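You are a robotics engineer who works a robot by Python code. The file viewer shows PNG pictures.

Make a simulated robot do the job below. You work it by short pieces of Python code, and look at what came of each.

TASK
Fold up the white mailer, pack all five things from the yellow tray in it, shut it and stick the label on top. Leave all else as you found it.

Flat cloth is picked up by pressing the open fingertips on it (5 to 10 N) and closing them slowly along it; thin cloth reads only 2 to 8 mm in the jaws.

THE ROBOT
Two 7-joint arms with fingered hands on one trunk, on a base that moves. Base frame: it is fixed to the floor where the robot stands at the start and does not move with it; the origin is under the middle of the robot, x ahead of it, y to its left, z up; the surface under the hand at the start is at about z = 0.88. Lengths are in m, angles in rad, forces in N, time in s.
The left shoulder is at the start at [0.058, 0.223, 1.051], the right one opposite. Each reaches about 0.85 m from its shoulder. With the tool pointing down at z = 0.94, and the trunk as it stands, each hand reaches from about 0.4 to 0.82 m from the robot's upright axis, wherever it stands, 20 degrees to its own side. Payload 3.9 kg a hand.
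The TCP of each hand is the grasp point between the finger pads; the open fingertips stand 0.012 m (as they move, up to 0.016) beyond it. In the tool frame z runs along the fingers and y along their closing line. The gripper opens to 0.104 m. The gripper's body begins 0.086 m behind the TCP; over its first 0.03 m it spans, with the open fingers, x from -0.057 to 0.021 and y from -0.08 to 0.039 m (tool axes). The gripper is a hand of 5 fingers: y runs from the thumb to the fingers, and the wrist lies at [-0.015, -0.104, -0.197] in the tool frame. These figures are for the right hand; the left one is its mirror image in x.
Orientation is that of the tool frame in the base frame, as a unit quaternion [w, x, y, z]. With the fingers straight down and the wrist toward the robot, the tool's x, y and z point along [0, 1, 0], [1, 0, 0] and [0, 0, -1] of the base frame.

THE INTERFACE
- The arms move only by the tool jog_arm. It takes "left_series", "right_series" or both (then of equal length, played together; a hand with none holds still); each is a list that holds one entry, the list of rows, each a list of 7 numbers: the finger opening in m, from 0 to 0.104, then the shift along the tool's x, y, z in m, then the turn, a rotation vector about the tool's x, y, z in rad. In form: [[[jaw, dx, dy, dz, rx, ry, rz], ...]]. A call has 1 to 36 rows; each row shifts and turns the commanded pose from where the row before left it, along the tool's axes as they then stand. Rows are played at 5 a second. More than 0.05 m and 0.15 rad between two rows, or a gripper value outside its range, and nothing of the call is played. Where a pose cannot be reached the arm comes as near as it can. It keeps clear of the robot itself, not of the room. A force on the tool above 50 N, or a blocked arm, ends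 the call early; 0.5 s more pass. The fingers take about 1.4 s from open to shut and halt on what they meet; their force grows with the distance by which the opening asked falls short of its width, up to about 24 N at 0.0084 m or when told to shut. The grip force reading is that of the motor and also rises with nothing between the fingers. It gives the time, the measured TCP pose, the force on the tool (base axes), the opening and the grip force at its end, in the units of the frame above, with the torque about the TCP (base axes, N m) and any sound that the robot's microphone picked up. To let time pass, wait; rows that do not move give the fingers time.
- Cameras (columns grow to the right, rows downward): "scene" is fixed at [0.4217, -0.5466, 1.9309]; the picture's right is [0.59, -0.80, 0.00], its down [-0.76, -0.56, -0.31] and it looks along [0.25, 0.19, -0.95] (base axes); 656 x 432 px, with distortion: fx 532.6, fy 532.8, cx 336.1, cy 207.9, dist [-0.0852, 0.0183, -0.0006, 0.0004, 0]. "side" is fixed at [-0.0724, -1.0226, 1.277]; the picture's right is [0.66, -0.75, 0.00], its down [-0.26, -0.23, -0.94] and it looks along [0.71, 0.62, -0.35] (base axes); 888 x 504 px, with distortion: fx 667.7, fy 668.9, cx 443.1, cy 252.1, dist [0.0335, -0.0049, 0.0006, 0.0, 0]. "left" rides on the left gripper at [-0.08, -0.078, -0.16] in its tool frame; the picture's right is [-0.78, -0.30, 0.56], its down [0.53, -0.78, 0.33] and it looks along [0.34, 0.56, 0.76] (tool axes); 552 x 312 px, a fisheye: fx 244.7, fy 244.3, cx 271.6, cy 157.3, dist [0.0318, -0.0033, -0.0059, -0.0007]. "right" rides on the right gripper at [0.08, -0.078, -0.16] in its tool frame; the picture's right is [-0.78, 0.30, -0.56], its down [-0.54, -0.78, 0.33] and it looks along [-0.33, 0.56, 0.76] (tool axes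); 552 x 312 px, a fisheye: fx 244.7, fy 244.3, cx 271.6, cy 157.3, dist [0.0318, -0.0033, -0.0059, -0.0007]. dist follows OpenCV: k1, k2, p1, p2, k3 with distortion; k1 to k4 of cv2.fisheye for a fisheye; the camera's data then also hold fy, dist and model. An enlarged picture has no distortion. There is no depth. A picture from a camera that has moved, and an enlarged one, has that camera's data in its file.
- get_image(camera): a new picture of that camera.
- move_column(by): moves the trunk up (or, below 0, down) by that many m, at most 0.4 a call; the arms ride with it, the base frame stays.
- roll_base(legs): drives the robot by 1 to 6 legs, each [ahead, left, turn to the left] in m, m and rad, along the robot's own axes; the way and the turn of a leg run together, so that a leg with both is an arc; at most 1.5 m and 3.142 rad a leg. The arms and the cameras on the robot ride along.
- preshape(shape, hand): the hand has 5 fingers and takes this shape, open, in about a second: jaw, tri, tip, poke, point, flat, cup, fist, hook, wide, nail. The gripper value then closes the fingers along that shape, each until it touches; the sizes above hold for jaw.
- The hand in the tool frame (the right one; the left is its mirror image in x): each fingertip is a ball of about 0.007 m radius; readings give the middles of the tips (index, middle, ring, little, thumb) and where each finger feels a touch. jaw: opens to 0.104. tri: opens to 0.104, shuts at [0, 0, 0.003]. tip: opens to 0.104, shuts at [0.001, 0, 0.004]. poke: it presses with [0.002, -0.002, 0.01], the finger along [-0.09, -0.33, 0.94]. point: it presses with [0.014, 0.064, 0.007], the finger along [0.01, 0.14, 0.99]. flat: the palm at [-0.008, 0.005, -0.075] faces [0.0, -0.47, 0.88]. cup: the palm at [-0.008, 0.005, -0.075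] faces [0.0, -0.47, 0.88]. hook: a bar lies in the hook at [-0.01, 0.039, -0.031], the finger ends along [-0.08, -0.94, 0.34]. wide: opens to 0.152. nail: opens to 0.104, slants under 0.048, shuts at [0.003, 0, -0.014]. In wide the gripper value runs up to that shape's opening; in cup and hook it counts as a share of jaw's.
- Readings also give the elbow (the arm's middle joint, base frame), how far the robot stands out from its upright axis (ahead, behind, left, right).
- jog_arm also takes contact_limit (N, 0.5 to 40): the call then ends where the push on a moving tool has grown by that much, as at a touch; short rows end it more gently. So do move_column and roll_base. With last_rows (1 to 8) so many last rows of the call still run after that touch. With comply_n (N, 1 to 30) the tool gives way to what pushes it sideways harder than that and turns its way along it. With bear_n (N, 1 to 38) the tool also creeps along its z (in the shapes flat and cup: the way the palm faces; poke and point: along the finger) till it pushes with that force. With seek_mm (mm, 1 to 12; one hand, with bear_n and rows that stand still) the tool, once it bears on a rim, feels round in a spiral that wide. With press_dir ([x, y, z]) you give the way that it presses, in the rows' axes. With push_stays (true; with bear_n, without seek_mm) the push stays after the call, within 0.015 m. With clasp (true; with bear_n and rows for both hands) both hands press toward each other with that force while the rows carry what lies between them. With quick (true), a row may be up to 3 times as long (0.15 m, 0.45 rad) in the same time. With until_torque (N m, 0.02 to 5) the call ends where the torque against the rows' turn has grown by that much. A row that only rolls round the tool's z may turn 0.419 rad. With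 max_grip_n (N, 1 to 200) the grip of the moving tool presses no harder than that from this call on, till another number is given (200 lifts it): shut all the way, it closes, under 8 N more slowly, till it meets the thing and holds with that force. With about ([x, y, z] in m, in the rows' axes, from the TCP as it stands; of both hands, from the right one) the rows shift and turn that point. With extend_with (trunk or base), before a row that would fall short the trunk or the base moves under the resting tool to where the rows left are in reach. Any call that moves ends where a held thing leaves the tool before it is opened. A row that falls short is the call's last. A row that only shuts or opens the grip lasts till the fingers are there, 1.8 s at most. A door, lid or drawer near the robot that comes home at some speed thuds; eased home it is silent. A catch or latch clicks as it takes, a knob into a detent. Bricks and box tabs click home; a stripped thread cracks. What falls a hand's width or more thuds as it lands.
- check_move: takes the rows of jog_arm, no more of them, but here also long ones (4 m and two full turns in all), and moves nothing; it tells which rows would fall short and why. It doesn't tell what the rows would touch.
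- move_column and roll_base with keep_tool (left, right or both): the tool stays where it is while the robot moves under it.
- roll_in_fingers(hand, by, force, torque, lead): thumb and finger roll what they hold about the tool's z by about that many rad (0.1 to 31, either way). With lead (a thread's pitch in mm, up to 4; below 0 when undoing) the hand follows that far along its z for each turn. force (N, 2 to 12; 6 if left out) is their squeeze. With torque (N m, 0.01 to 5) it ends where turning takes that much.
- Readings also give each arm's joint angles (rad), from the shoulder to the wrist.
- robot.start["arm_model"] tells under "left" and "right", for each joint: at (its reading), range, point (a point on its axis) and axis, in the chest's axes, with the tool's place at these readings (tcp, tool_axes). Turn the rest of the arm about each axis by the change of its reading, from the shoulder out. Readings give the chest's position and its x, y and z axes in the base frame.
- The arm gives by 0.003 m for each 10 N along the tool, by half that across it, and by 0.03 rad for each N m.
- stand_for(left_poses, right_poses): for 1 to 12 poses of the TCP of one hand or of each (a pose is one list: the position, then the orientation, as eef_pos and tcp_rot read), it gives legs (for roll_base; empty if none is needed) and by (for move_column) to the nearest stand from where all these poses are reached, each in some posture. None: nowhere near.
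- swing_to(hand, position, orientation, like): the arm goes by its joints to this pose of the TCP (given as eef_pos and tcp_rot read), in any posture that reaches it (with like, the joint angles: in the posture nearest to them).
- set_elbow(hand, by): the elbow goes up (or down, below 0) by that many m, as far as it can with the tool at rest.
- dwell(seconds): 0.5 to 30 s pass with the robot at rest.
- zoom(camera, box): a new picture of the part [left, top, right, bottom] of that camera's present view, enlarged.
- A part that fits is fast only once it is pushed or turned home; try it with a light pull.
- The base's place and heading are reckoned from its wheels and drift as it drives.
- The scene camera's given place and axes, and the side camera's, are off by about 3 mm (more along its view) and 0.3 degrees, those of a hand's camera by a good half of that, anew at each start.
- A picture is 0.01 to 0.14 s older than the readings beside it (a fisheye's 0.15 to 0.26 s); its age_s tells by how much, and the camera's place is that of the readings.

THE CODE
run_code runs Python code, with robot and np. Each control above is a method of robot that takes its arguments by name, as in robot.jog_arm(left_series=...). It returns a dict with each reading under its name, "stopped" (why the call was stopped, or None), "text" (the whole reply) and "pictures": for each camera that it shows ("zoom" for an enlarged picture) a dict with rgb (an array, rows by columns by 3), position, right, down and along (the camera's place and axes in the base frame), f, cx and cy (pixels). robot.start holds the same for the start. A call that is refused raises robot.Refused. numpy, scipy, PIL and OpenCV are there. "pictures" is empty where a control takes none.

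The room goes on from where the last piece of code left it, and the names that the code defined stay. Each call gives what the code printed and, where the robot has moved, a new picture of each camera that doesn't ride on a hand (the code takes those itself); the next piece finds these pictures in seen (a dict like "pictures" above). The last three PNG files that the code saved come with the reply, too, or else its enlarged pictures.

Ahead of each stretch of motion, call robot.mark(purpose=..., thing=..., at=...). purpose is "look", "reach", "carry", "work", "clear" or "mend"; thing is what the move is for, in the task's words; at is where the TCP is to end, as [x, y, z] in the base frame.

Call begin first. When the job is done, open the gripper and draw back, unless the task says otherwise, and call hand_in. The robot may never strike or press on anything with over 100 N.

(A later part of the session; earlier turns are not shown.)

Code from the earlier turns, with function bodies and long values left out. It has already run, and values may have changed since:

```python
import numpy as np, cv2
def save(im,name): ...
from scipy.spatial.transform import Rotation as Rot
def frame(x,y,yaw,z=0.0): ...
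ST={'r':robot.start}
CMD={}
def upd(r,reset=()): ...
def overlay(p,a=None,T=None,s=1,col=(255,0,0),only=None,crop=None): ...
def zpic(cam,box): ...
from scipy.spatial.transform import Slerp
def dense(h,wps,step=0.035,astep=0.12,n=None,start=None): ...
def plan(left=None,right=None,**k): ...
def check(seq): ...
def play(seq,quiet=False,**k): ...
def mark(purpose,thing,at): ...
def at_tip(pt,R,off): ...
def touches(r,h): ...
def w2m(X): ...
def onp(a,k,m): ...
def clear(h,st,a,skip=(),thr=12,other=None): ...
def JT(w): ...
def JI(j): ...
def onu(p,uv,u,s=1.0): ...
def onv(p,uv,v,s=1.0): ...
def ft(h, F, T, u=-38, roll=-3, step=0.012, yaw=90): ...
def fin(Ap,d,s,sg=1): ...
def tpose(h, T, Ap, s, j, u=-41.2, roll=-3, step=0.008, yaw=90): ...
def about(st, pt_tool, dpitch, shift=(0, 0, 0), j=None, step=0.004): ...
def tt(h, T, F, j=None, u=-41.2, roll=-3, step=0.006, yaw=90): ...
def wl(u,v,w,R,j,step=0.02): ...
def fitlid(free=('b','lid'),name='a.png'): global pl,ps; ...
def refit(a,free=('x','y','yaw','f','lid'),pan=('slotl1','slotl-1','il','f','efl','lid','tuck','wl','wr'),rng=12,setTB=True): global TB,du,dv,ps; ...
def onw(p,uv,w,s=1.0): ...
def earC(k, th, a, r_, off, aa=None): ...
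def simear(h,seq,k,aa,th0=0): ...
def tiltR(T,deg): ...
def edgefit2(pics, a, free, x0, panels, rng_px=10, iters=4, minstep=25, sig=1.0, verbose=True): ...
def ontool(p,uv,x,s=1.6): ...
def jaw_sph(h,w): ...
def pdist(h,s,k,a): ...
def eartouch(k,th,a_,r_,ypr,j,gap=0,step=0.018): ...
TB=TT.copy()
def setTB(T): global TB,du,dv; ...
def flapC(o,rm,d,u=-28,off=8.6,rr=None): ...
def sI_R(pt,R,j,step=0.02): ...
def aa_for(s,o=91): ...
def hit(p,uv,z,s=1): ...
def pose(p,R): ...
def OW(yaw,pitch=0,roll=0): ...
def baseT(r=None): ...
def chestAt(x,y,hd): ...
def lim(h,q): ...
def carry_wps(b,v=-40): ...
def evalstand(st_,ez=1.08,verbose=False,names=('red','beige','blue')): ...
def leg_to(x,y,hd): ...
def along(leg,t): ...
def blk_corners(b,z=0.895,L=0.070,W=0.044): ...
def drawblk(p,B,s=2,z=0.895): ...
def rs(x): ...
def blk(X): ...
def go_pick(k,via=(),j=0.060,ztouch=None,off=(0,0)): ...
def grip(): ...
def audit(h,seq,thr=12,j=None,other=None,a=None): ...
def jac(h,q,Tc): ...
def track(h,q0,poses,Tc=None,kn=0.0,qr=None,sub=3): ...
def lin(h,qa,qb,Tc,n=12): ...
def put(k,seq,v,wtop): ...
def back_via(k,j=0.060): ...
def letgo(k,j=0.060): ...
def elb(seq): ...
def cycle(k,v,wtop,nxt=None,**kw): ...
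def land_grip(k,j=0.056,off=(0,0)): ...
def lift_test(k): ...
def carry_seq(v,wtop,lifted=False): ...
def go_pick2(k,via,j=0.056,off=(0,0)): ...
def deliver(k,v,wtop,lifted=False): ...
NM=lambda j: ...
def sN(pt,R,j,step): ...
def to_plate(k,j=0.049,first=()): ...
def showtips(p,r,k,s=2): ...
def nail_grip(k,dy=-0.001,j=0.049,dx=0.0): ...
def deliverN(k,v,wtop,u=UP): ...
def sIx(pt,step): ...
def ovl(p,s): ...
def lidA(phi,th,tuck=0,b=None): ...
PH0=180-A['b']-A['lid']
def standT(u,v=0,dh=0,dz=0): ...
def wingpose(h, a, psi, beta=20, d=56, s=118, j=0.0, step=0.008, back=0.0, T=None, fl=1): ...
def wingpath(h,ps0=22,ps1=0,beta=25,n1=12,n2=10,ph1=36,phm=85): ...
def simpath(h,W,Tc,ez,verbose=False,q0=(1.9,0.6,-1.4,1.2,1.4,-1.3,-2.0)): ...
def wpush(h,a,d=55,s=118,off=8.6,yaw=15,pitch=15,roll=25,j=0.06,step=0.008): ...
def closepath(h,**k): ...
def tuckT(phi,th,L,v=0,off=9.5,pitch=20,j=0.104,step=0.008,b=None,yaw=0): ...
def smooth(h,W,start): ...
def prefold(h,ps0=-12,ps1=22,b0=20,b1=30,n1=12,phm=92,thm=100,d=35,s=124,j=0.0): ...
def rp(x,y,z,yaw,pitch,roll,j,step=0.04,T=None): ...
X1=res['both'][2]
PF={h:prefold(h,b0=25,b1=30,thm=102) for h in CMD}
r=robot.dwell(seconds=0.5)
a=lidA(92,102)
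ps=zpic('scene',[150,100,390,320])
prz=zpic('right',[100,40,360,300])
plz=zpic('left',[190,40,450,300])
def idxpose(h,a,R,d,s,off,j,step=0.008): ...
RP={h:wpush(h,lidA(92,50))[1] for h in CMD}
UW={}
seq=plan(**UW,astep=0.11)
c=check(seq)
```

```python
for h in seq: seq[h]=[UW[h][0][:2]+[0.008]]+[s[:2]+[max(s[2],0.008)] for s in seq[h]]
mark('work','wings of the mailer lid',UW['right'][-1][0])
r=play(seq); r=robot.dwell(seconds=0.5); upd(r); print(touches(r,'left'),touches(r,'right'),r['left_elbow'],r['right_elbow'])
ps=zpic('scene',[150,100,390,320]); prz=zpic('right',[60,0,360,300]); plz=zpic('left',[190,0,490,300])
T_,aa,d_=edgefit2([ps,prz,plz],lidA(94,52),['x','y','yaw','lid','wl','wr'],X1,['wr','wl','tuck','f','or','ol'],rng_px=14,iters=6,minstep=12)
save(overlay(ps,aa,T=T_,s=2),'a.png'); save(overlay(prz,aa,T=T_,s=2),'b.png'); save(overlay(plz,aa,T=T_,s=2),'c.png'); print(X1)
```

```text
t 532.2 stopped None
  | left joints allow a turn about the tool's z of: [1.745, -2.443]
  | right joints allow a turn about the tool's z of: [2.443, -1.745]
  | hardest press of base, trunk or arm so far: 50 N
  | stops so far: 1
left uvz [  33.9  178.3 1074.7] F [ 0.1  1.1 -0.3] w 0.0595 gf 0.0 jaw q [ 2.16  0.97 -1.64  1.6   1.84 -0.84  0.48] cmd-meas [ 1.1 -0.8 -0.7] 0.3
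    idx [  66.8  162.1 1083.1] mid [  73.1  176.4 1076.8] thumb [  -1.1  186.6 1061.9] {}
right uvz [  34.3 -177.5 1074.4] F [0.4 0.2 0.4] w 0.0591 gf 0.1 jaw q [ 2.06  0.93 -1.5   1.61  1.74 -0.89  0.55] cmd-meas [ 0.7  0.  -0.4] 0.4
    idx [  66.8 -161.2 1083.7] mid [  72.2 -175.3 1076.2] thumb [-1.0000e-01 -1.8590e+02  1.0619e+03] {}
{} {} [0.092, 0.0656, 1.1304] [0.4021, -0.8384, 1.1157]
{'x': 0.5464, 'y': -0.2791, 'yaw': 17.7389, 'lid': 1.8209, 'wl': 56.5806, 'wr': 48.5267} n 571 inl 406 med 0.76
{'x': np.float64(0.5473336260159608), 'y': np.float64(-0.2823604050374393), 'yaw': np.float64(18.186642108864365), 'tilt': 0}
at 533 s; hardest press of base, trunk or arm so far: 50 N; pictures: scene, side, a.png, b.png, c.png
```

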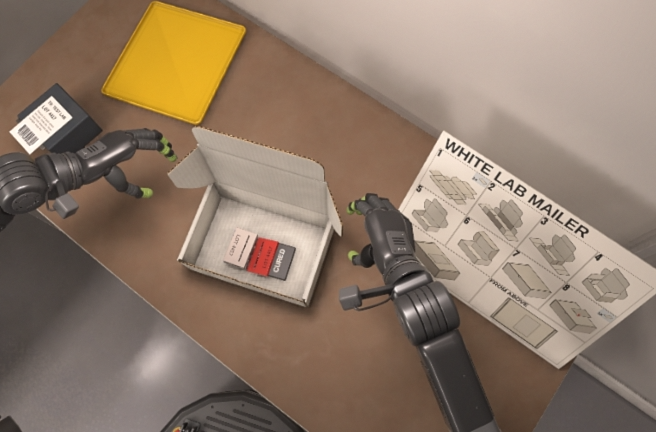

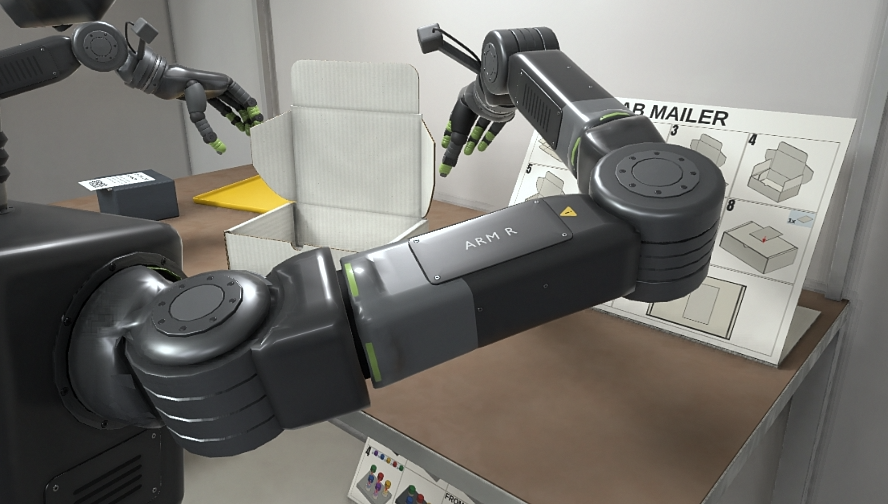

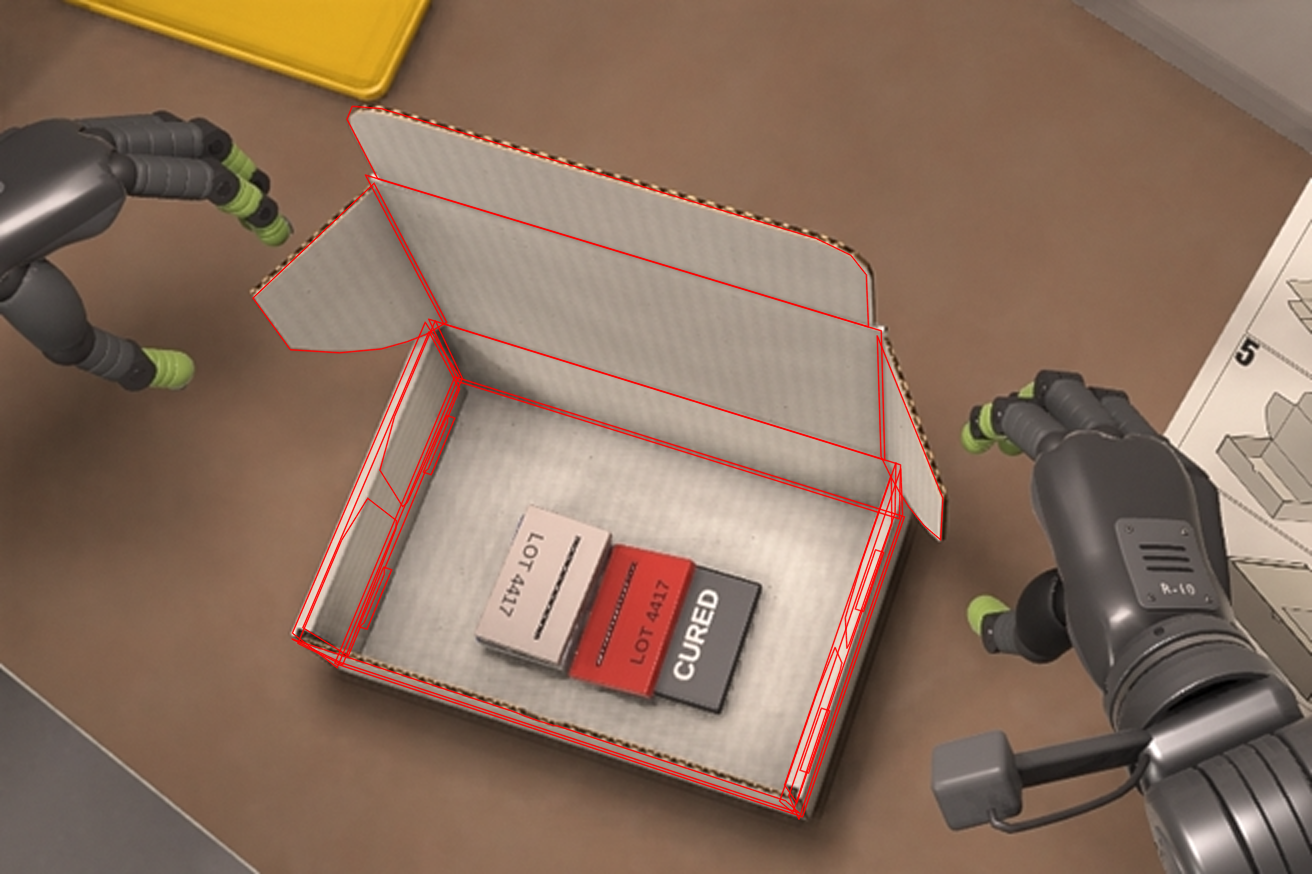

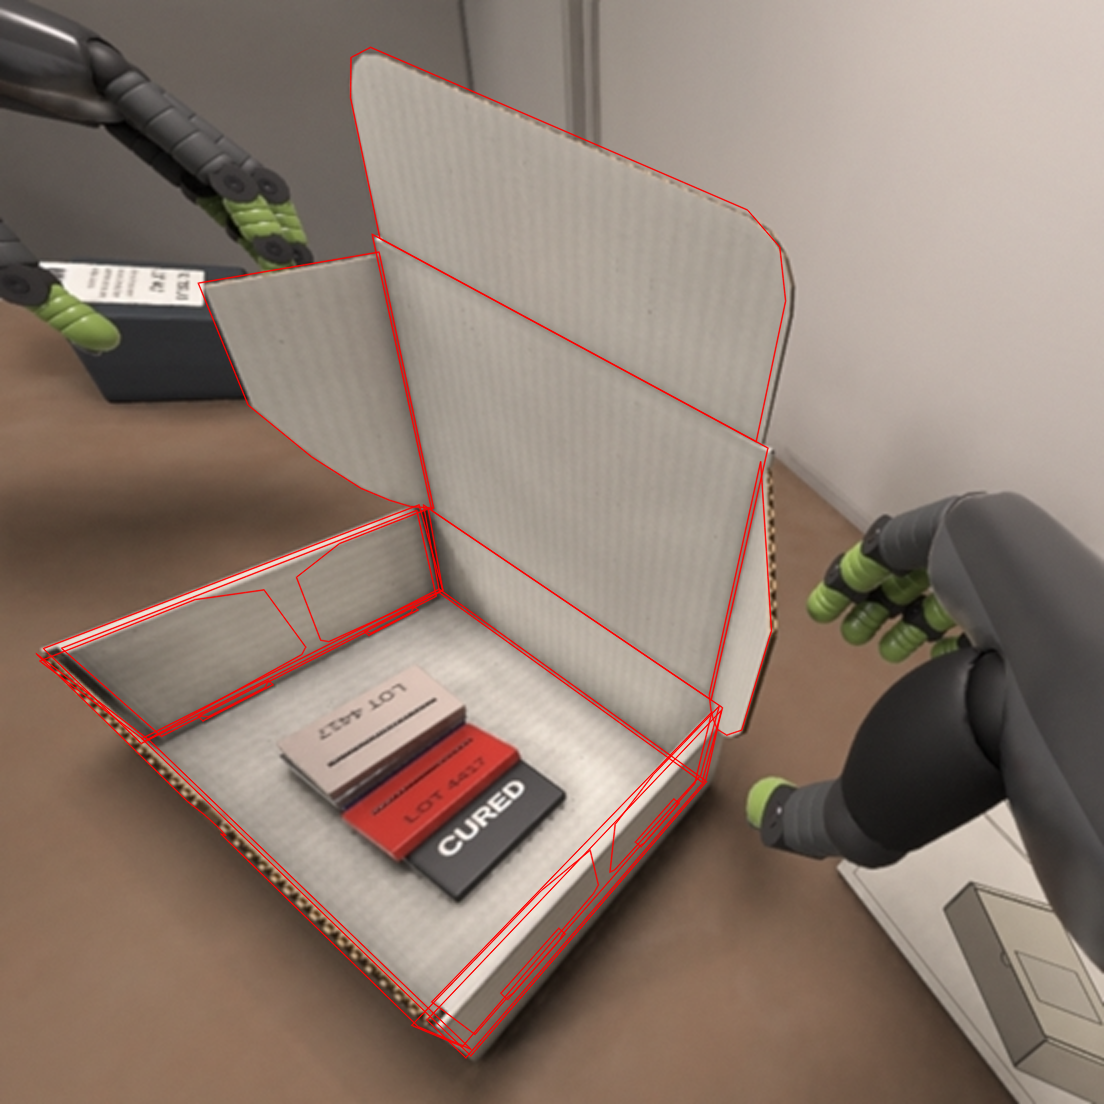

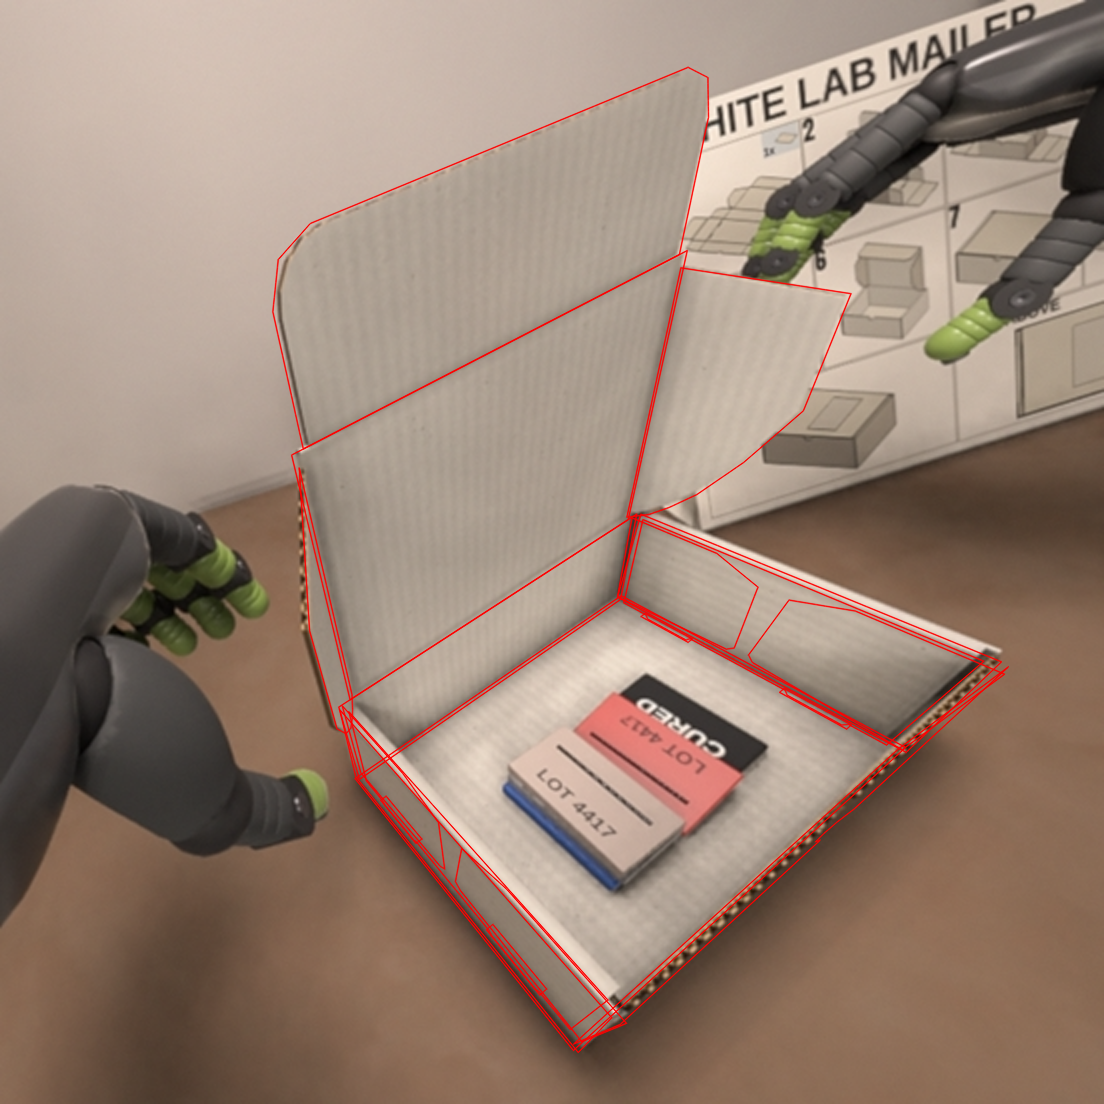

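```python
a0=lidA(92,53); fits=[edgefit2([p],a0,['x','y','yaw','lid'],d_,['wr','wl','tuck','f','or','ol'],rng_px=8,iters=5,minstep=12) for p in (ps,prz,plz)]
X1={k:float(np.mean([f[2][k] for f in fits])) for k in ('x','y','yaw','tilt')}; setTB(frame(X1['x'],X1['y'],np.radians(X1['yaw']))); print(X1)
RP={h:wpush(h,lidA(92,50))[1] for h in CMD}
WP1={h:[idxpose(h,lidA(ph,th),RP[h],d,121,8.3,0.06,0.006) for ph,th,d in ((92,50,52),(91,65,50.5),(89.5,80,49),(87,96,47))] for h in CMD}
seq=plan(**WP1); c=check(seq)
mark('work','wings of the mailer lid',WP1['right'][-1][0])
r=play(seq); r=robot.dwell(seconds=0.5); upd(r); print(touches(r,'left'),touches(r,'right'),r['left_mean force'],r['right_mean force'])
ps=zpic('scene',[150,100,390,320]); prz=zpic('right',[60,0,360,300]); plz=zpic('left',[190,0,490,300])
T_,aa,d_=edgefit2([ps,prz,plz],lidA(87,96),['x','y','yaw','lid','wl','wr'],X1,['wr','wl','tuck','f','or','ol'],rng_px=10,iters=6,minstep=12)
save(overlay(ps,aa,T=T_,s=2),'a.png'); save(overlay(prz,aa,T=T_,s=2),'b.png'); save(overlay(plz,aa,T=T_,s=2),'c.png')
```

```text
{'x': 0.5467, 'y': -0.2814, 'yaw': 18.1264, 'lid': 1.8633} n 208 inl 169 med 0.51
{'x': 0.547, 'y': -0.2775, 'yaw': 17.1891, 'lid': 4.0378} n 177 inl 134 med 0.82
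{'x': 0.5497, 'y': -0.286, 'yaw': 18.4072, 'lid': 0.0153} n 164 inl 136 med 0.67
{'x': 0.5478054139832357, 'y': -0.28158849126937835, 'yaw': 17.90756138351938, 'tilt': 0.0}
10 rows; every row is in reach
left fingertips at the last pose, as now bent (base frame): [[0.542, -0.16, 1.077], [0.543, -0.144, 1.07], [0.544, -0.127, 1.067], [0.544, -0.109, 1.072], [0.47, -0.157, 1.056]]
right fingertips at the last pose, as now bent (base frame): [[0.615, -0.384, 1.077], [0.625, -0.396, 1.07], [0.634, -0.409, 1.067], [0.646, -0.425, 1.072], [0.559, -0.427, 1.056]]
t 535.2 stopped None
  | left joints allow a turn about the tool's z of: [2.094, -2.618]
  | right joints allow a turn about the tool's z of: [2.618, -2.269]
  | hardest press of base, trunk or arm so far: 50 N
  | stops so far: 1
left uvz [-6.000e-01  1.346e+02  1.069e+03] F [ 0.3  1.9 -0.5] w 0.0596 gf 0.0 jaw q [ 2.22  0.96 -1.7   1.78  1.7  -0.79  0.73] cmd-meas [ 0.6 -1.3 -1.2] 0.4
    idx [  32.3  118.7 1077.4] mid [  38.6  133.1 1071.1] thumb [ -35.8  142.6 1056.2] {'left_touch': [[-0.0101, 0.04, 0.012], None, None, None, None]}
right uvz [-1.0000e+00 -1.3420e+02  1.0689e+03] F [ 1.1 -2.5 -0.1] w 0.0595 gf 0.0 jaw q [ 2.09  0.92 -1.53  1.79  1.58 -0.86  0.82] cmd-meas [ 1.   0.9 -1.1] 0.4
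    idx [  31.7 -118.3 1078.3] mid [  36.9 -132.4 1070.8] thumb [ -35.5 -142.2 1056.3] {'right_touch': [[0.0093, 0.0393, 0.0119], None, None, None, None]}
{'idx': [33.4, 111.4, 191.8]} {'idx': [34.1, -111.2, 191.1]} [-0.37, 1.45, -0.08] [1.24, -1.45, -0.15]
{'x': 0.5462, 'y': -0.2809, 'yaw': 18.0149, 'lid': 6.4894, 'wl': 98.6602, 'wr': 91.5824} n 510 inl 371 med 0.62
at 536 s; hardest press of base, trunk or arm so far: 50 N; pictures: scene, side, a.png, b.png, c.png
```

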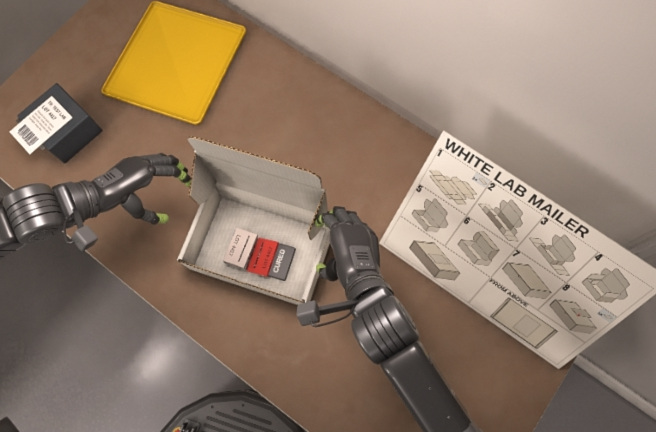

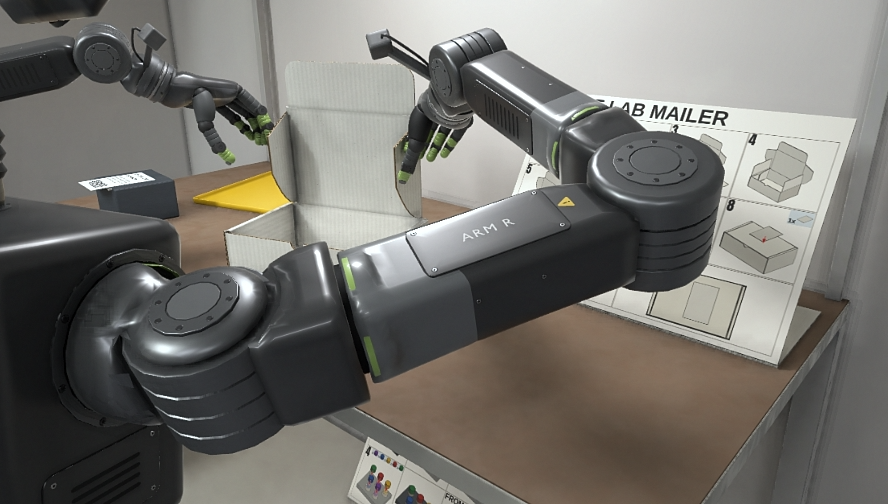

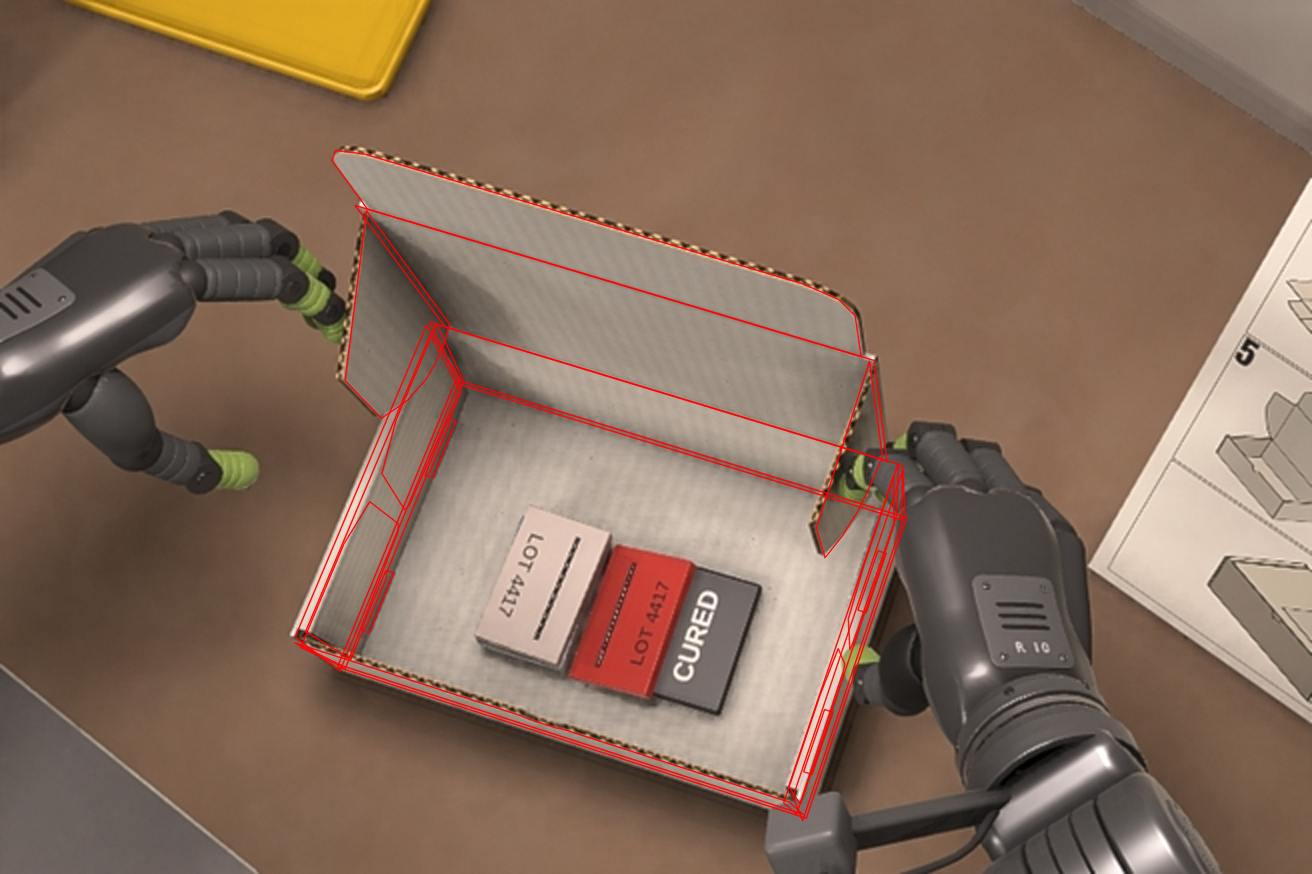

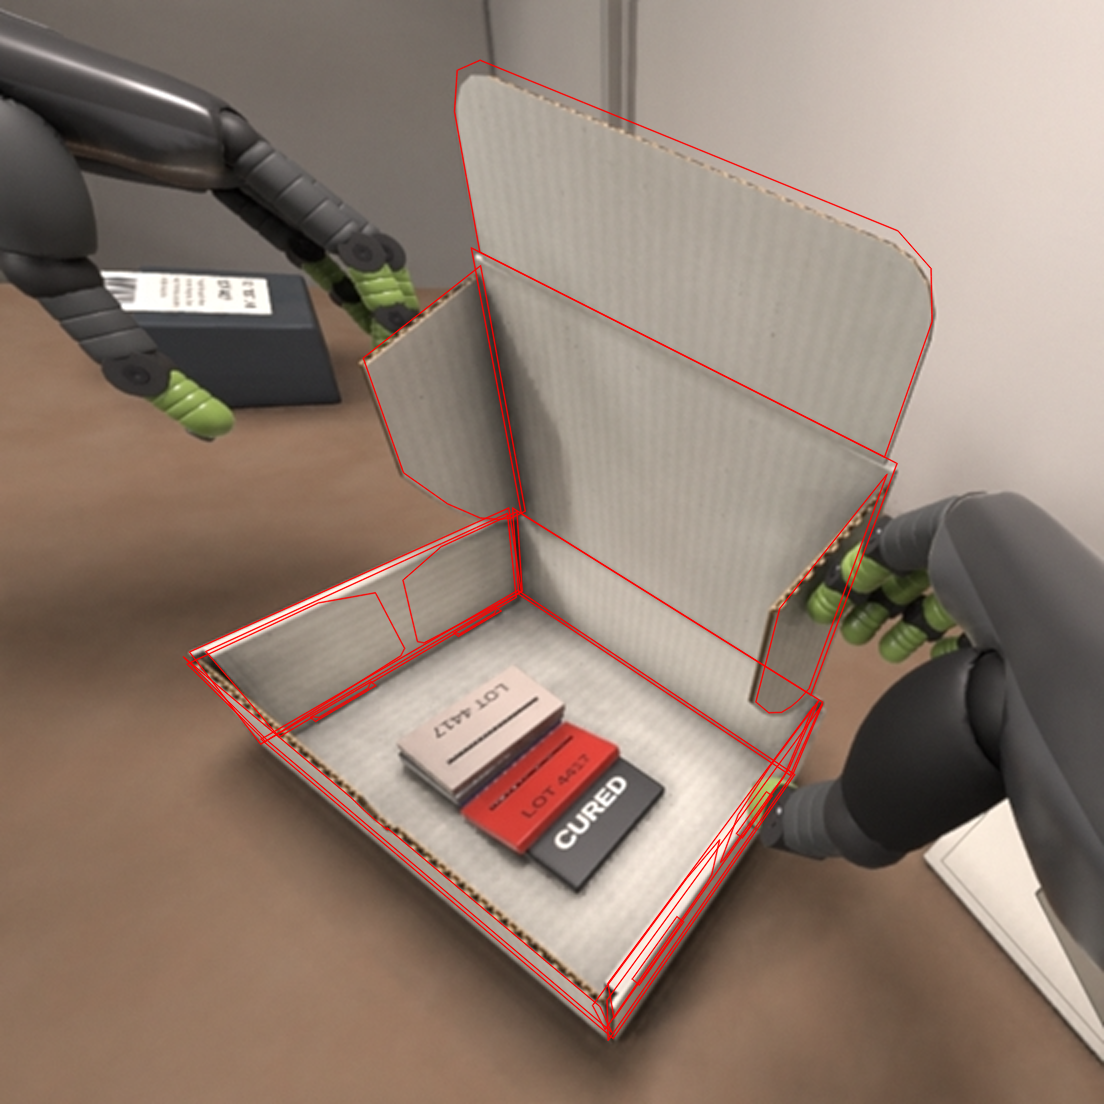

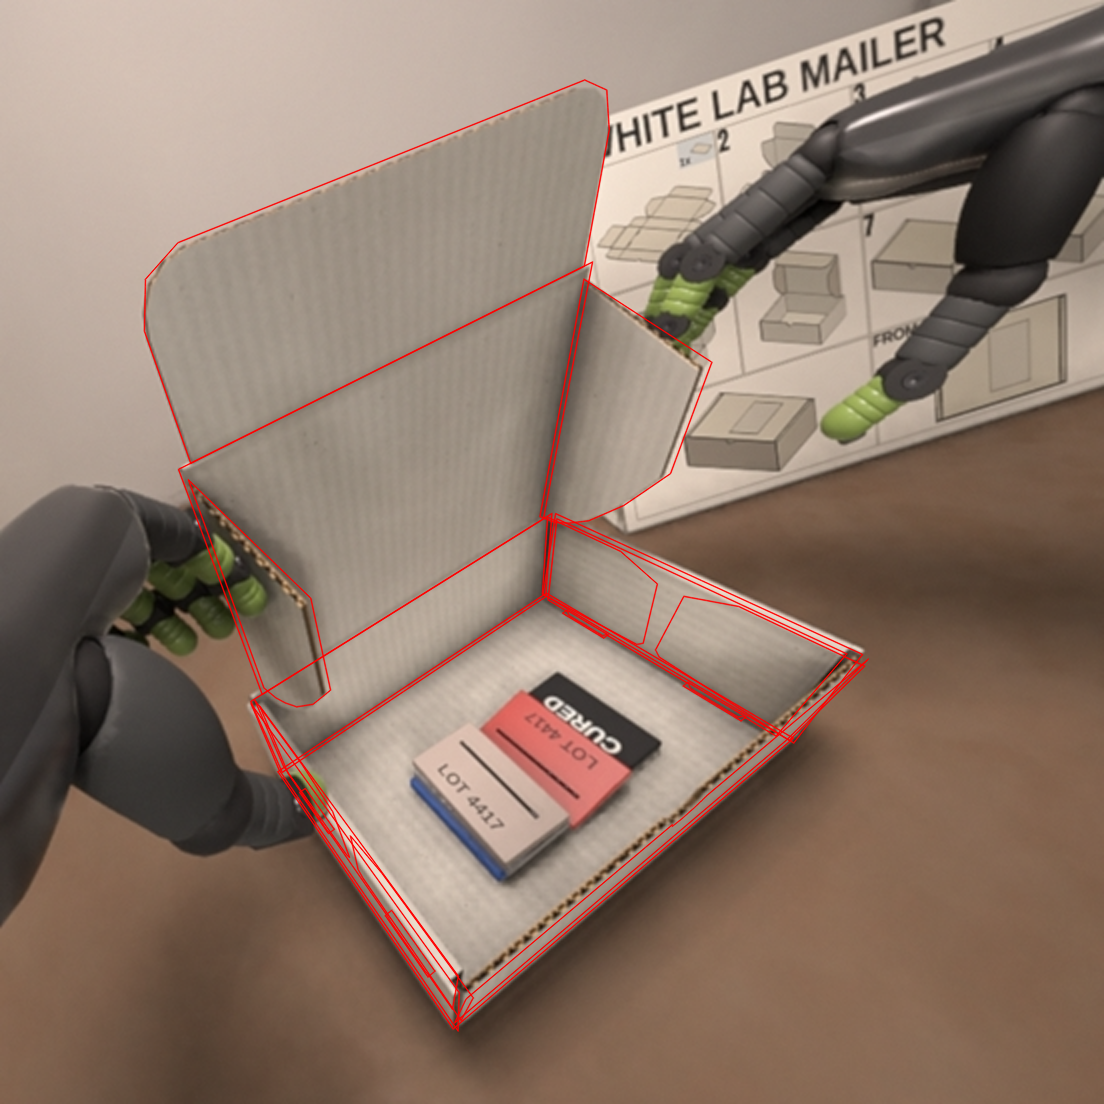

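```python
def arc(phs,th=96,d=47,s=121,step=0.010):
    return {h:[idxpose(h,lidA(ph,th,b=np.interp(ph,[70,87],[89,86.2])),RP[h],d,s,8.3,0.06,step) for ph in phs] for h in CMD}
seq=plan(**arc([80,72,64,55])); c=check(seq)
mark('work','lid of the white mailer',seq['right'][-1][0])
r=play(seq); r=robot.dwell(seconds=0.5); upd(r); print(touches(r,'left'),touches(r,'right'),r['left_mean force'],r['right_mean force'])
ps=zpic('scene',[150,120,370,320]); prz=zpic('right',[100,0,400,300]); plz=zpic('left',[150,0,450,300])
a1=lidA(55,96,b=89)
T_,aa,d_=edgefit2([ps],a1,['x','y','yaw','lid'],X1,['tuck','f','or','ol'],rng_px=14,iters=6,minstep=12)
save(overlay(ps,a1,s=2),'a.png'); save(overlay(prz,a1,s=2),'b.png'); save(overlay(plz,a1,s=2),'c.png')
```

```text
8 rows; every row is in reach
left fingertips at the last pose, as now bent (base frame): [[0.487, -0.177, 1.031], [0.488, -0.162, 1.024], [0.489, -0.145, 1.021], [0.489, -0.127, 1.026], [0.415, -0.175, 1.01]]
right fingertips at the last pose, as now bent (base frame): [[0.56, -0.402, 1.031], [0.57, -0.414, 1.024], [0.579, -0.427, 1.021], [0.59, -0.443, 1.025], [0.503, -0.445, 1.01]]
t 541.8 stopped None
  | left joints allow a turn about the tool's z of: [3.316, -2.967]
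  | right joints allow a turn about the tool's z of: [2.967, -3.491]
  | hardest press of base, trunk or arm so far: 50 N
  | stops so far: 1
left uvz [ -58.6  133.3 1021.4] F [-1.2  0.2  0.9] w 0.06 gf 0.1 jaw q [ 2.18  1.12 -1.73  2.06  1.52 -0.74  0.92] cmd-meas [0.2 0.1 0. ] 0.4
    idx [ -25.6  117.1 1030. ] mid [ -19.3  131.7 1023.5] thumb [ -93.7  141.3 1008.6] {}
right uvz [ -58.2 -132.2 1021.5] F [ 0.1  0.1 -1. ] w 0.06 gf 0.1 jaw q [ 2.05  1.06 -1.57  2.08  1.41 -0.82  1.01] cmd-meas [-0.2 -1.1 -0.1] 0.3
    idx [ -25.1 -115.5 1029.8] mid [ -20.3 -130.3 1023.3] thumb [ -92.6 -140.4 1009. ] {}
{} {} [0.45, 0.08, 0.01] [-0.31, 0.12, -0.22]
{'x': 0.5457, 'y': -0.2788, 'yaw': 18.12, 'lid': 37.9506} n 135 inl 109 med 0.43
at 542 s; hardest press of base, trunk or arm so far: 50 N; pictures: scene, side, a.png, b.png, c.png
```

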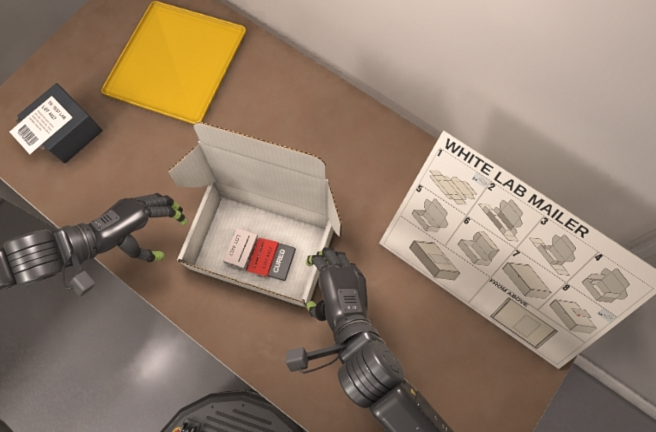

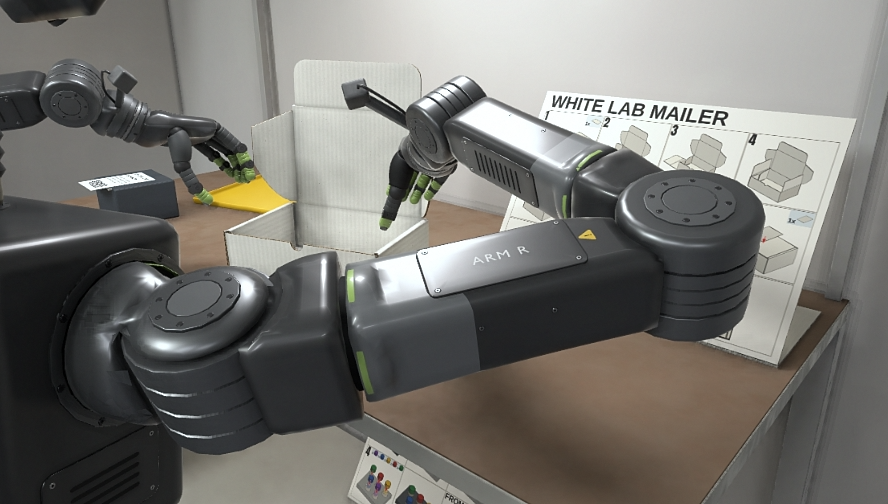

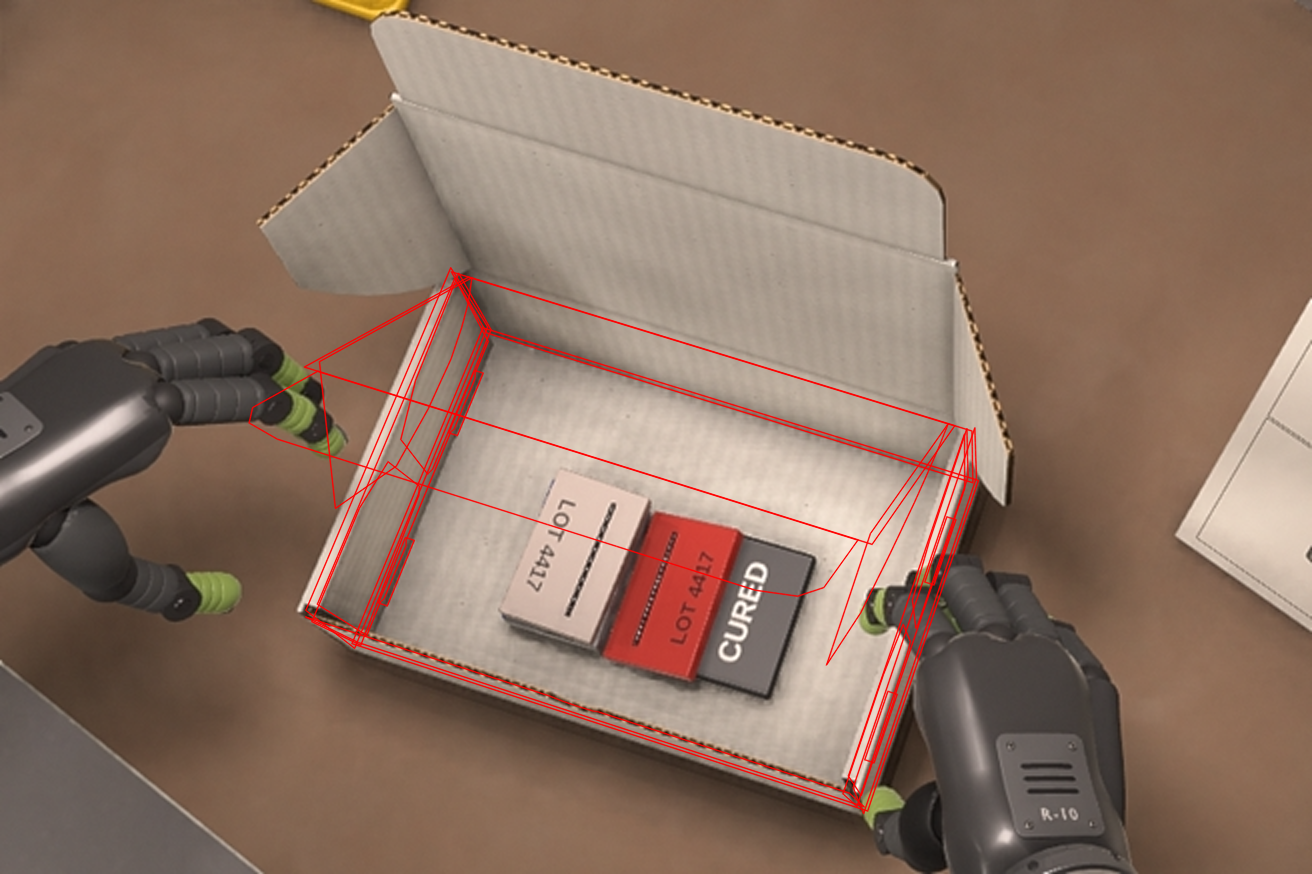

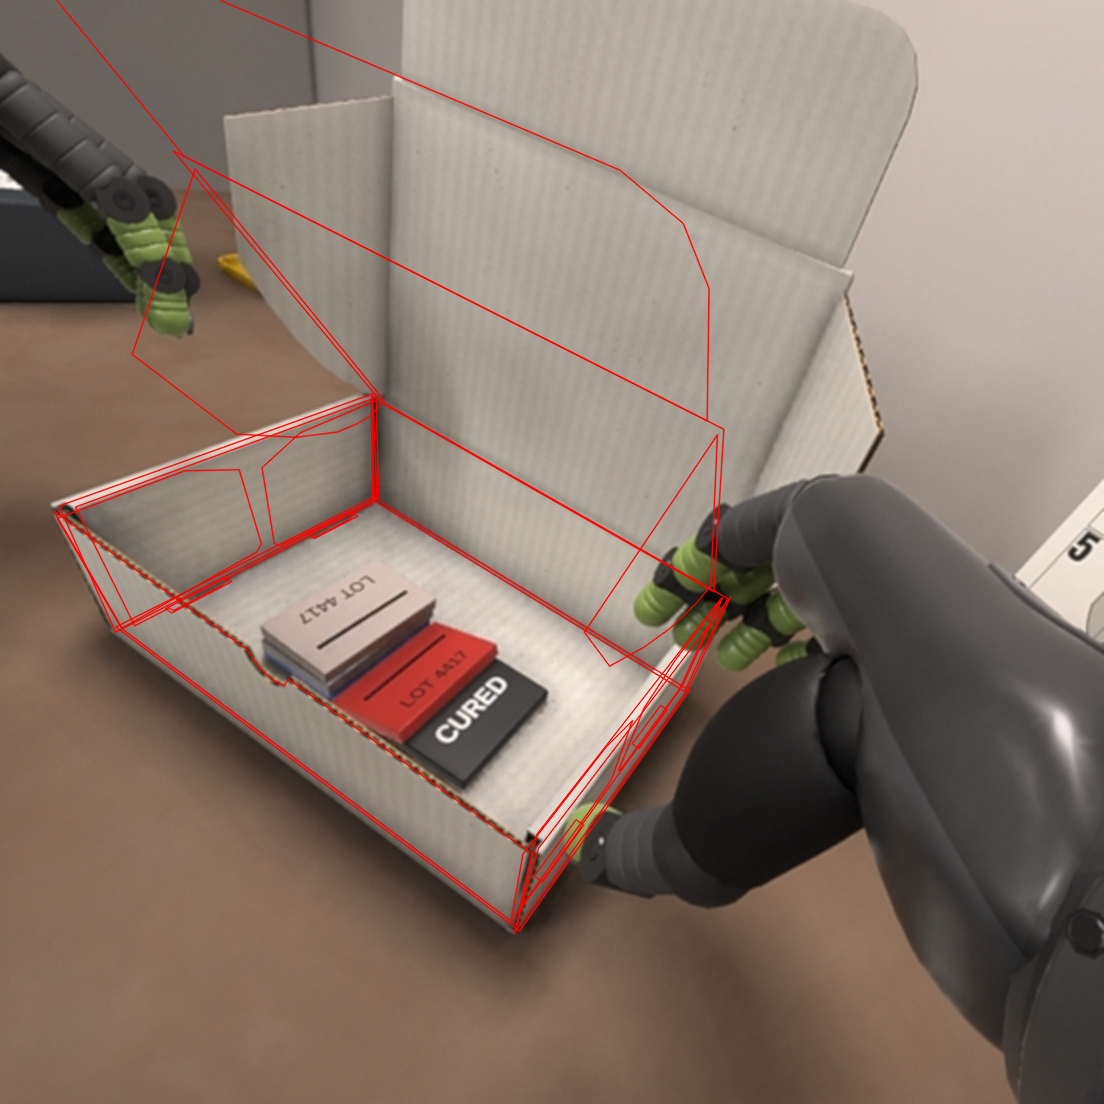

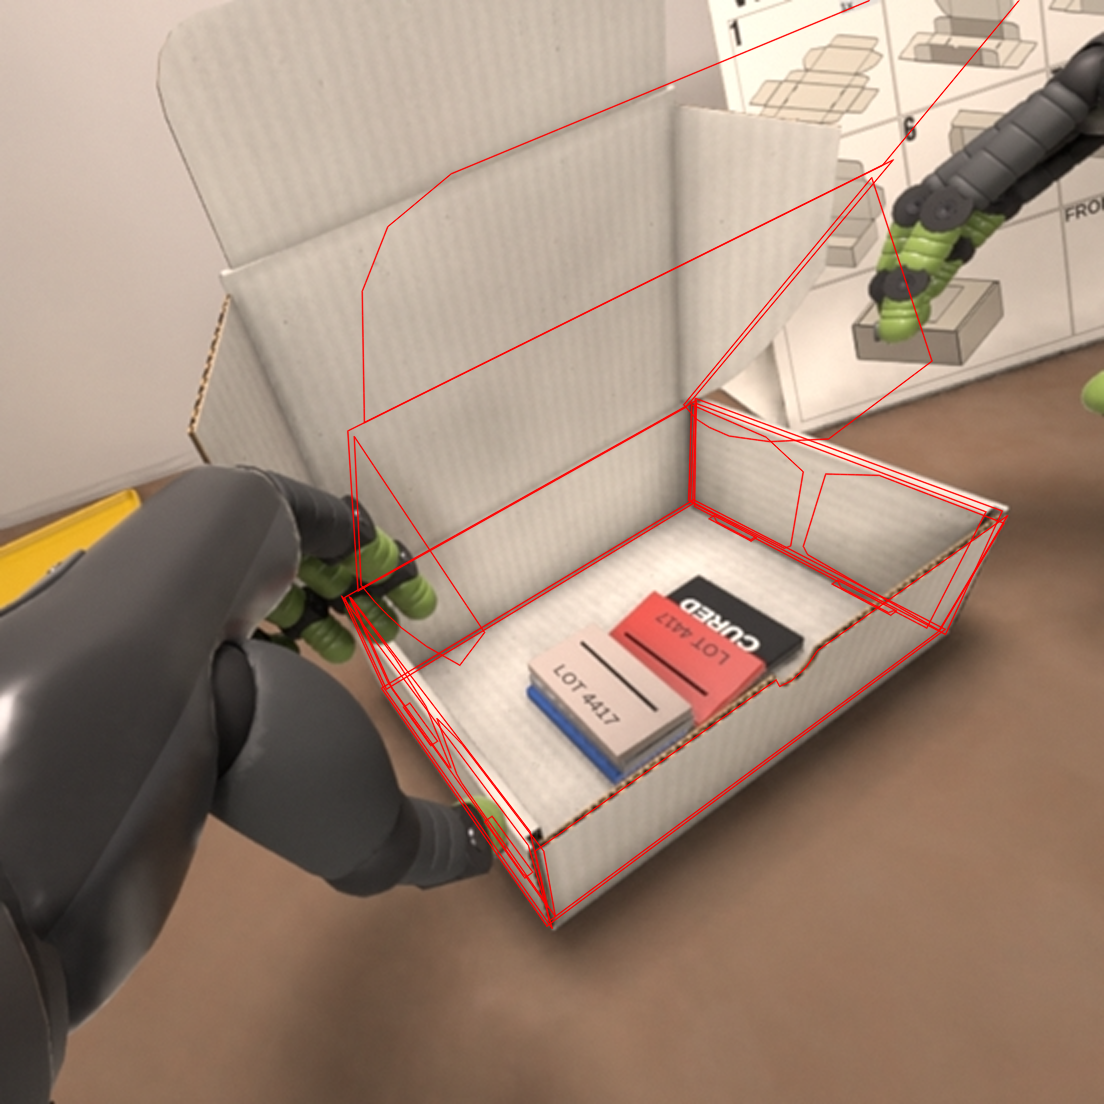

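```python
ps=zpic('scene',[150,100,390,320])
T_,aa,d_=edgefit2([ps],lidA(94,53),['x','y','yaw','lid','b','wl','wr'],X1,['wr','wl','tuck','f','or','ol'],rng_px=12,iters=6,minstep=12)
print('phi',180-aa['b']-aa['lid']); save(overlay(ps,aa,T=T_,s=2),'a.png')
def two_pose(h,T,I,zp,step=0.008):
    sg_=1 if h=='left' else -1; Dd=np.linalg.norm(I-T); j=0.05
    for _ in range(4): e=JI(j)*[-sg_,1,1]-JT(j); j+=Dd-np.linalg.norm(e)
    e=JI(j)*[-sg_,1,1]-JT(j)
    R=Rot.align_vectors([(I-T)/Dd,zp/np.linalg.norm(zp)],[e/np.linalg.norm(e),[0,0,1.]],weights=[1e6,1])[0].as_matrix()
    return [T-R@JT(j),R,float(j),step]
def corner(h,ph,th,st,dt,sf,vf,nf=0.0,offT=9.0,b=None,step=0.008,zw=(0.1,0.72,-0.68)):
    sg_=1 if h=='left' else -1; a=lidA(ph,th,b=b)
    T=onp(a,'w'+h[0],(160+st,sg_*(114.5+dt),-1.25-offT)); I=onp(a,'lid',(160+sf,sg_*vf,-1.25-8.6-nf))
    return two_pose(h,T,I,TB[:3,:3]@np.array([zw[0],-sg_*zw[1],zw[2]]),step),a
CP=[(94,36,104,50,128,136,24),(94,50,104,50,128,122,14),(93,70,104,49,128,106,5),(92,96,104,47,128,90,0),(80,96,108,46,128,90,0),(65,96,113,44,128,90,0),(50,96,118,42,128,90,0),(33,96,123,40,128,90,0)]
for cp in CP:
    w,a=corner('right',*cp,b=88); a['wl']=a['wr']=max(cp[1],53); print(cp[:2],np.round(w2m(w[0])),round(w[2],3),np.round(TB[:3,:3].T@w[1][:,2],2),np.round(w2m(w[0]+w[1]@np.array([-.015,-.104,-.197]))),clear('right',w,a,thr=14))
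W=[corner('right',*cp,b=88)[0] for cp in CP]
o=track('right',ST['r']['right_joint angles'],dense('right',W))
for x in o[::3]: print(np.round(x[0],2),np.round(x[1],3),round(x[2],4))
```

```text
{'x': 0.5456, 'y': -0.2792, 'yaw': 17.6952, 'lid': 1.9576, 'b': 84.7099, 'wl': 57.1099, 'wr': 51.9841} n 246 inl 201 med 0.58
phi 93.33252479540735
(94, 36) [  99. -152.  193.] 0.05 [-0.03  0.68 -0.74] [  15. -328.  302.] []
(94, 50) [  89. -141.  194.] 0.053 [-0.08  0.64 -0.77] [  21. -319.  310.] [('thumb', 'wr', 3)]
(93, 70) [  77. -126.  194.] 0.055 [-0.09  0.63 -0.77] [  11. -305.  311.] [('thumb', 'wr', 0), ('fing', 'lid', 5), ('fing', 'wr', 8)]
(92, 96) [  70. -108.  194.] 0.052 [-0.04  0.66 -0.75] [  -7. -286.  304.] [('thumb', 'wr', 0), ('fing', 'lid', 0), ('fing', 'tuck', 8), ('fing', 'wr', 10)]
(80, 96) [  47. -108.  190.] 0.05 [ 0.03  0.69 -0.72] [ -38. -292.  283.] [('thumb', 'wr', 0), ('fing', 'lid', 0), ('fing', 'tuck', 12), ('fing', 'wr', 12)]
(65, 96) [  19. -108.  179.] 0.047 [ 0.1   0.72 -0.69] [ -67. -301.  251.] [('thumb', 'wr', 0), ('fing', 'lid', 0), ('fing', 'wr', 13)]
(50, 96) [  -6. -108.  161.] 0.045 [ 0.13  0.75 -0.64] [ -86. -309.  215.] [('thumb', 'wr', 0), ('fing', 'lid', 0), ('fing', 'wr', 13)]
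(33, 96) [ -28. -108.  133.] 0.042 [ 0.15  0.79 -0.6 ] [ -94. -318.  169.] [('thumb', 'wr', 0), ('fing', 'lid', 0), ('fing', 'wr', 11)]
[ 2.04  1.05 -1.57  1.98  1.49 -0.79  0.9 ] [ 0.38  -0.867  1.107] 0.0
[ 2.    0.98 -1.54  1.76  1.67 -0.77  0.67] [ 0.394 -0.849  1.106] 0.0
[ 1.96  0.91 -1.5   1.57  1.82 -0.79  0.49] [ 0.407 -0.83   1.103] 0.0
[ 1.93  0.85 -1.46  1.42  1.92 -0.82  0.35] [ 0.418 -0.813  1.1  ] 0.0
[ 1.91  0.8  -1.42  1.31  1.99 -0.86  0.26] [ 0.426 -0.797  1.098] 0.0
[ 1.89  0.76 -1.39  1.22  2.05 -0.88  0.2 ] [ 0.432 -0.785  1.095] 0.0
[ 1.87  0.73 -1.36  1.17  2.09 -0.9   0.16] [ 0.436 -0.775  1.093] 0.0
[ 1.87  0.69 -1.34  1.11  2.14 -0.96  0.1 ] [ 0.44  -0.763  1.092] 0.0
[ 1.87  0.68 -1.34  1.16  2.13 -0.97  0.09] [ 0.44  -0.762  1.094] 0.0
[ 1.88  0.72 -1.37  1.31  2.07 -0.83  0.24] [ 0.436 -0.774  1.093] 0.0
[ 1.82  0.83 -1.34  1.49  2.05 -0.7   0.18] [ 0.425 -0.804  1.077] 0.0
[ 1.72  0.9  -1.28  1.62  2.07 -0.59  0.06] [ 0.414 -0.826  1.056] 0.0
[ 1.6   0.95 -1.2   1.71  2.14 -0.52 -0.13] [ 0.404 -0.842  1.033] 0.0
[ 1.44  0.98 -1.08  1.76  2.25 -0.51 -0.37] [ 0.394 -0.85   1.005] 0.0
[ 1.26  0.97 -0.94  1.78  2.36 -0.53 -0.62] [ 0.385 -0.852  0.973] 0.0
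at 542 s; hardest press of base, trunk or arm so far: 50 N; pictures: a.png
```

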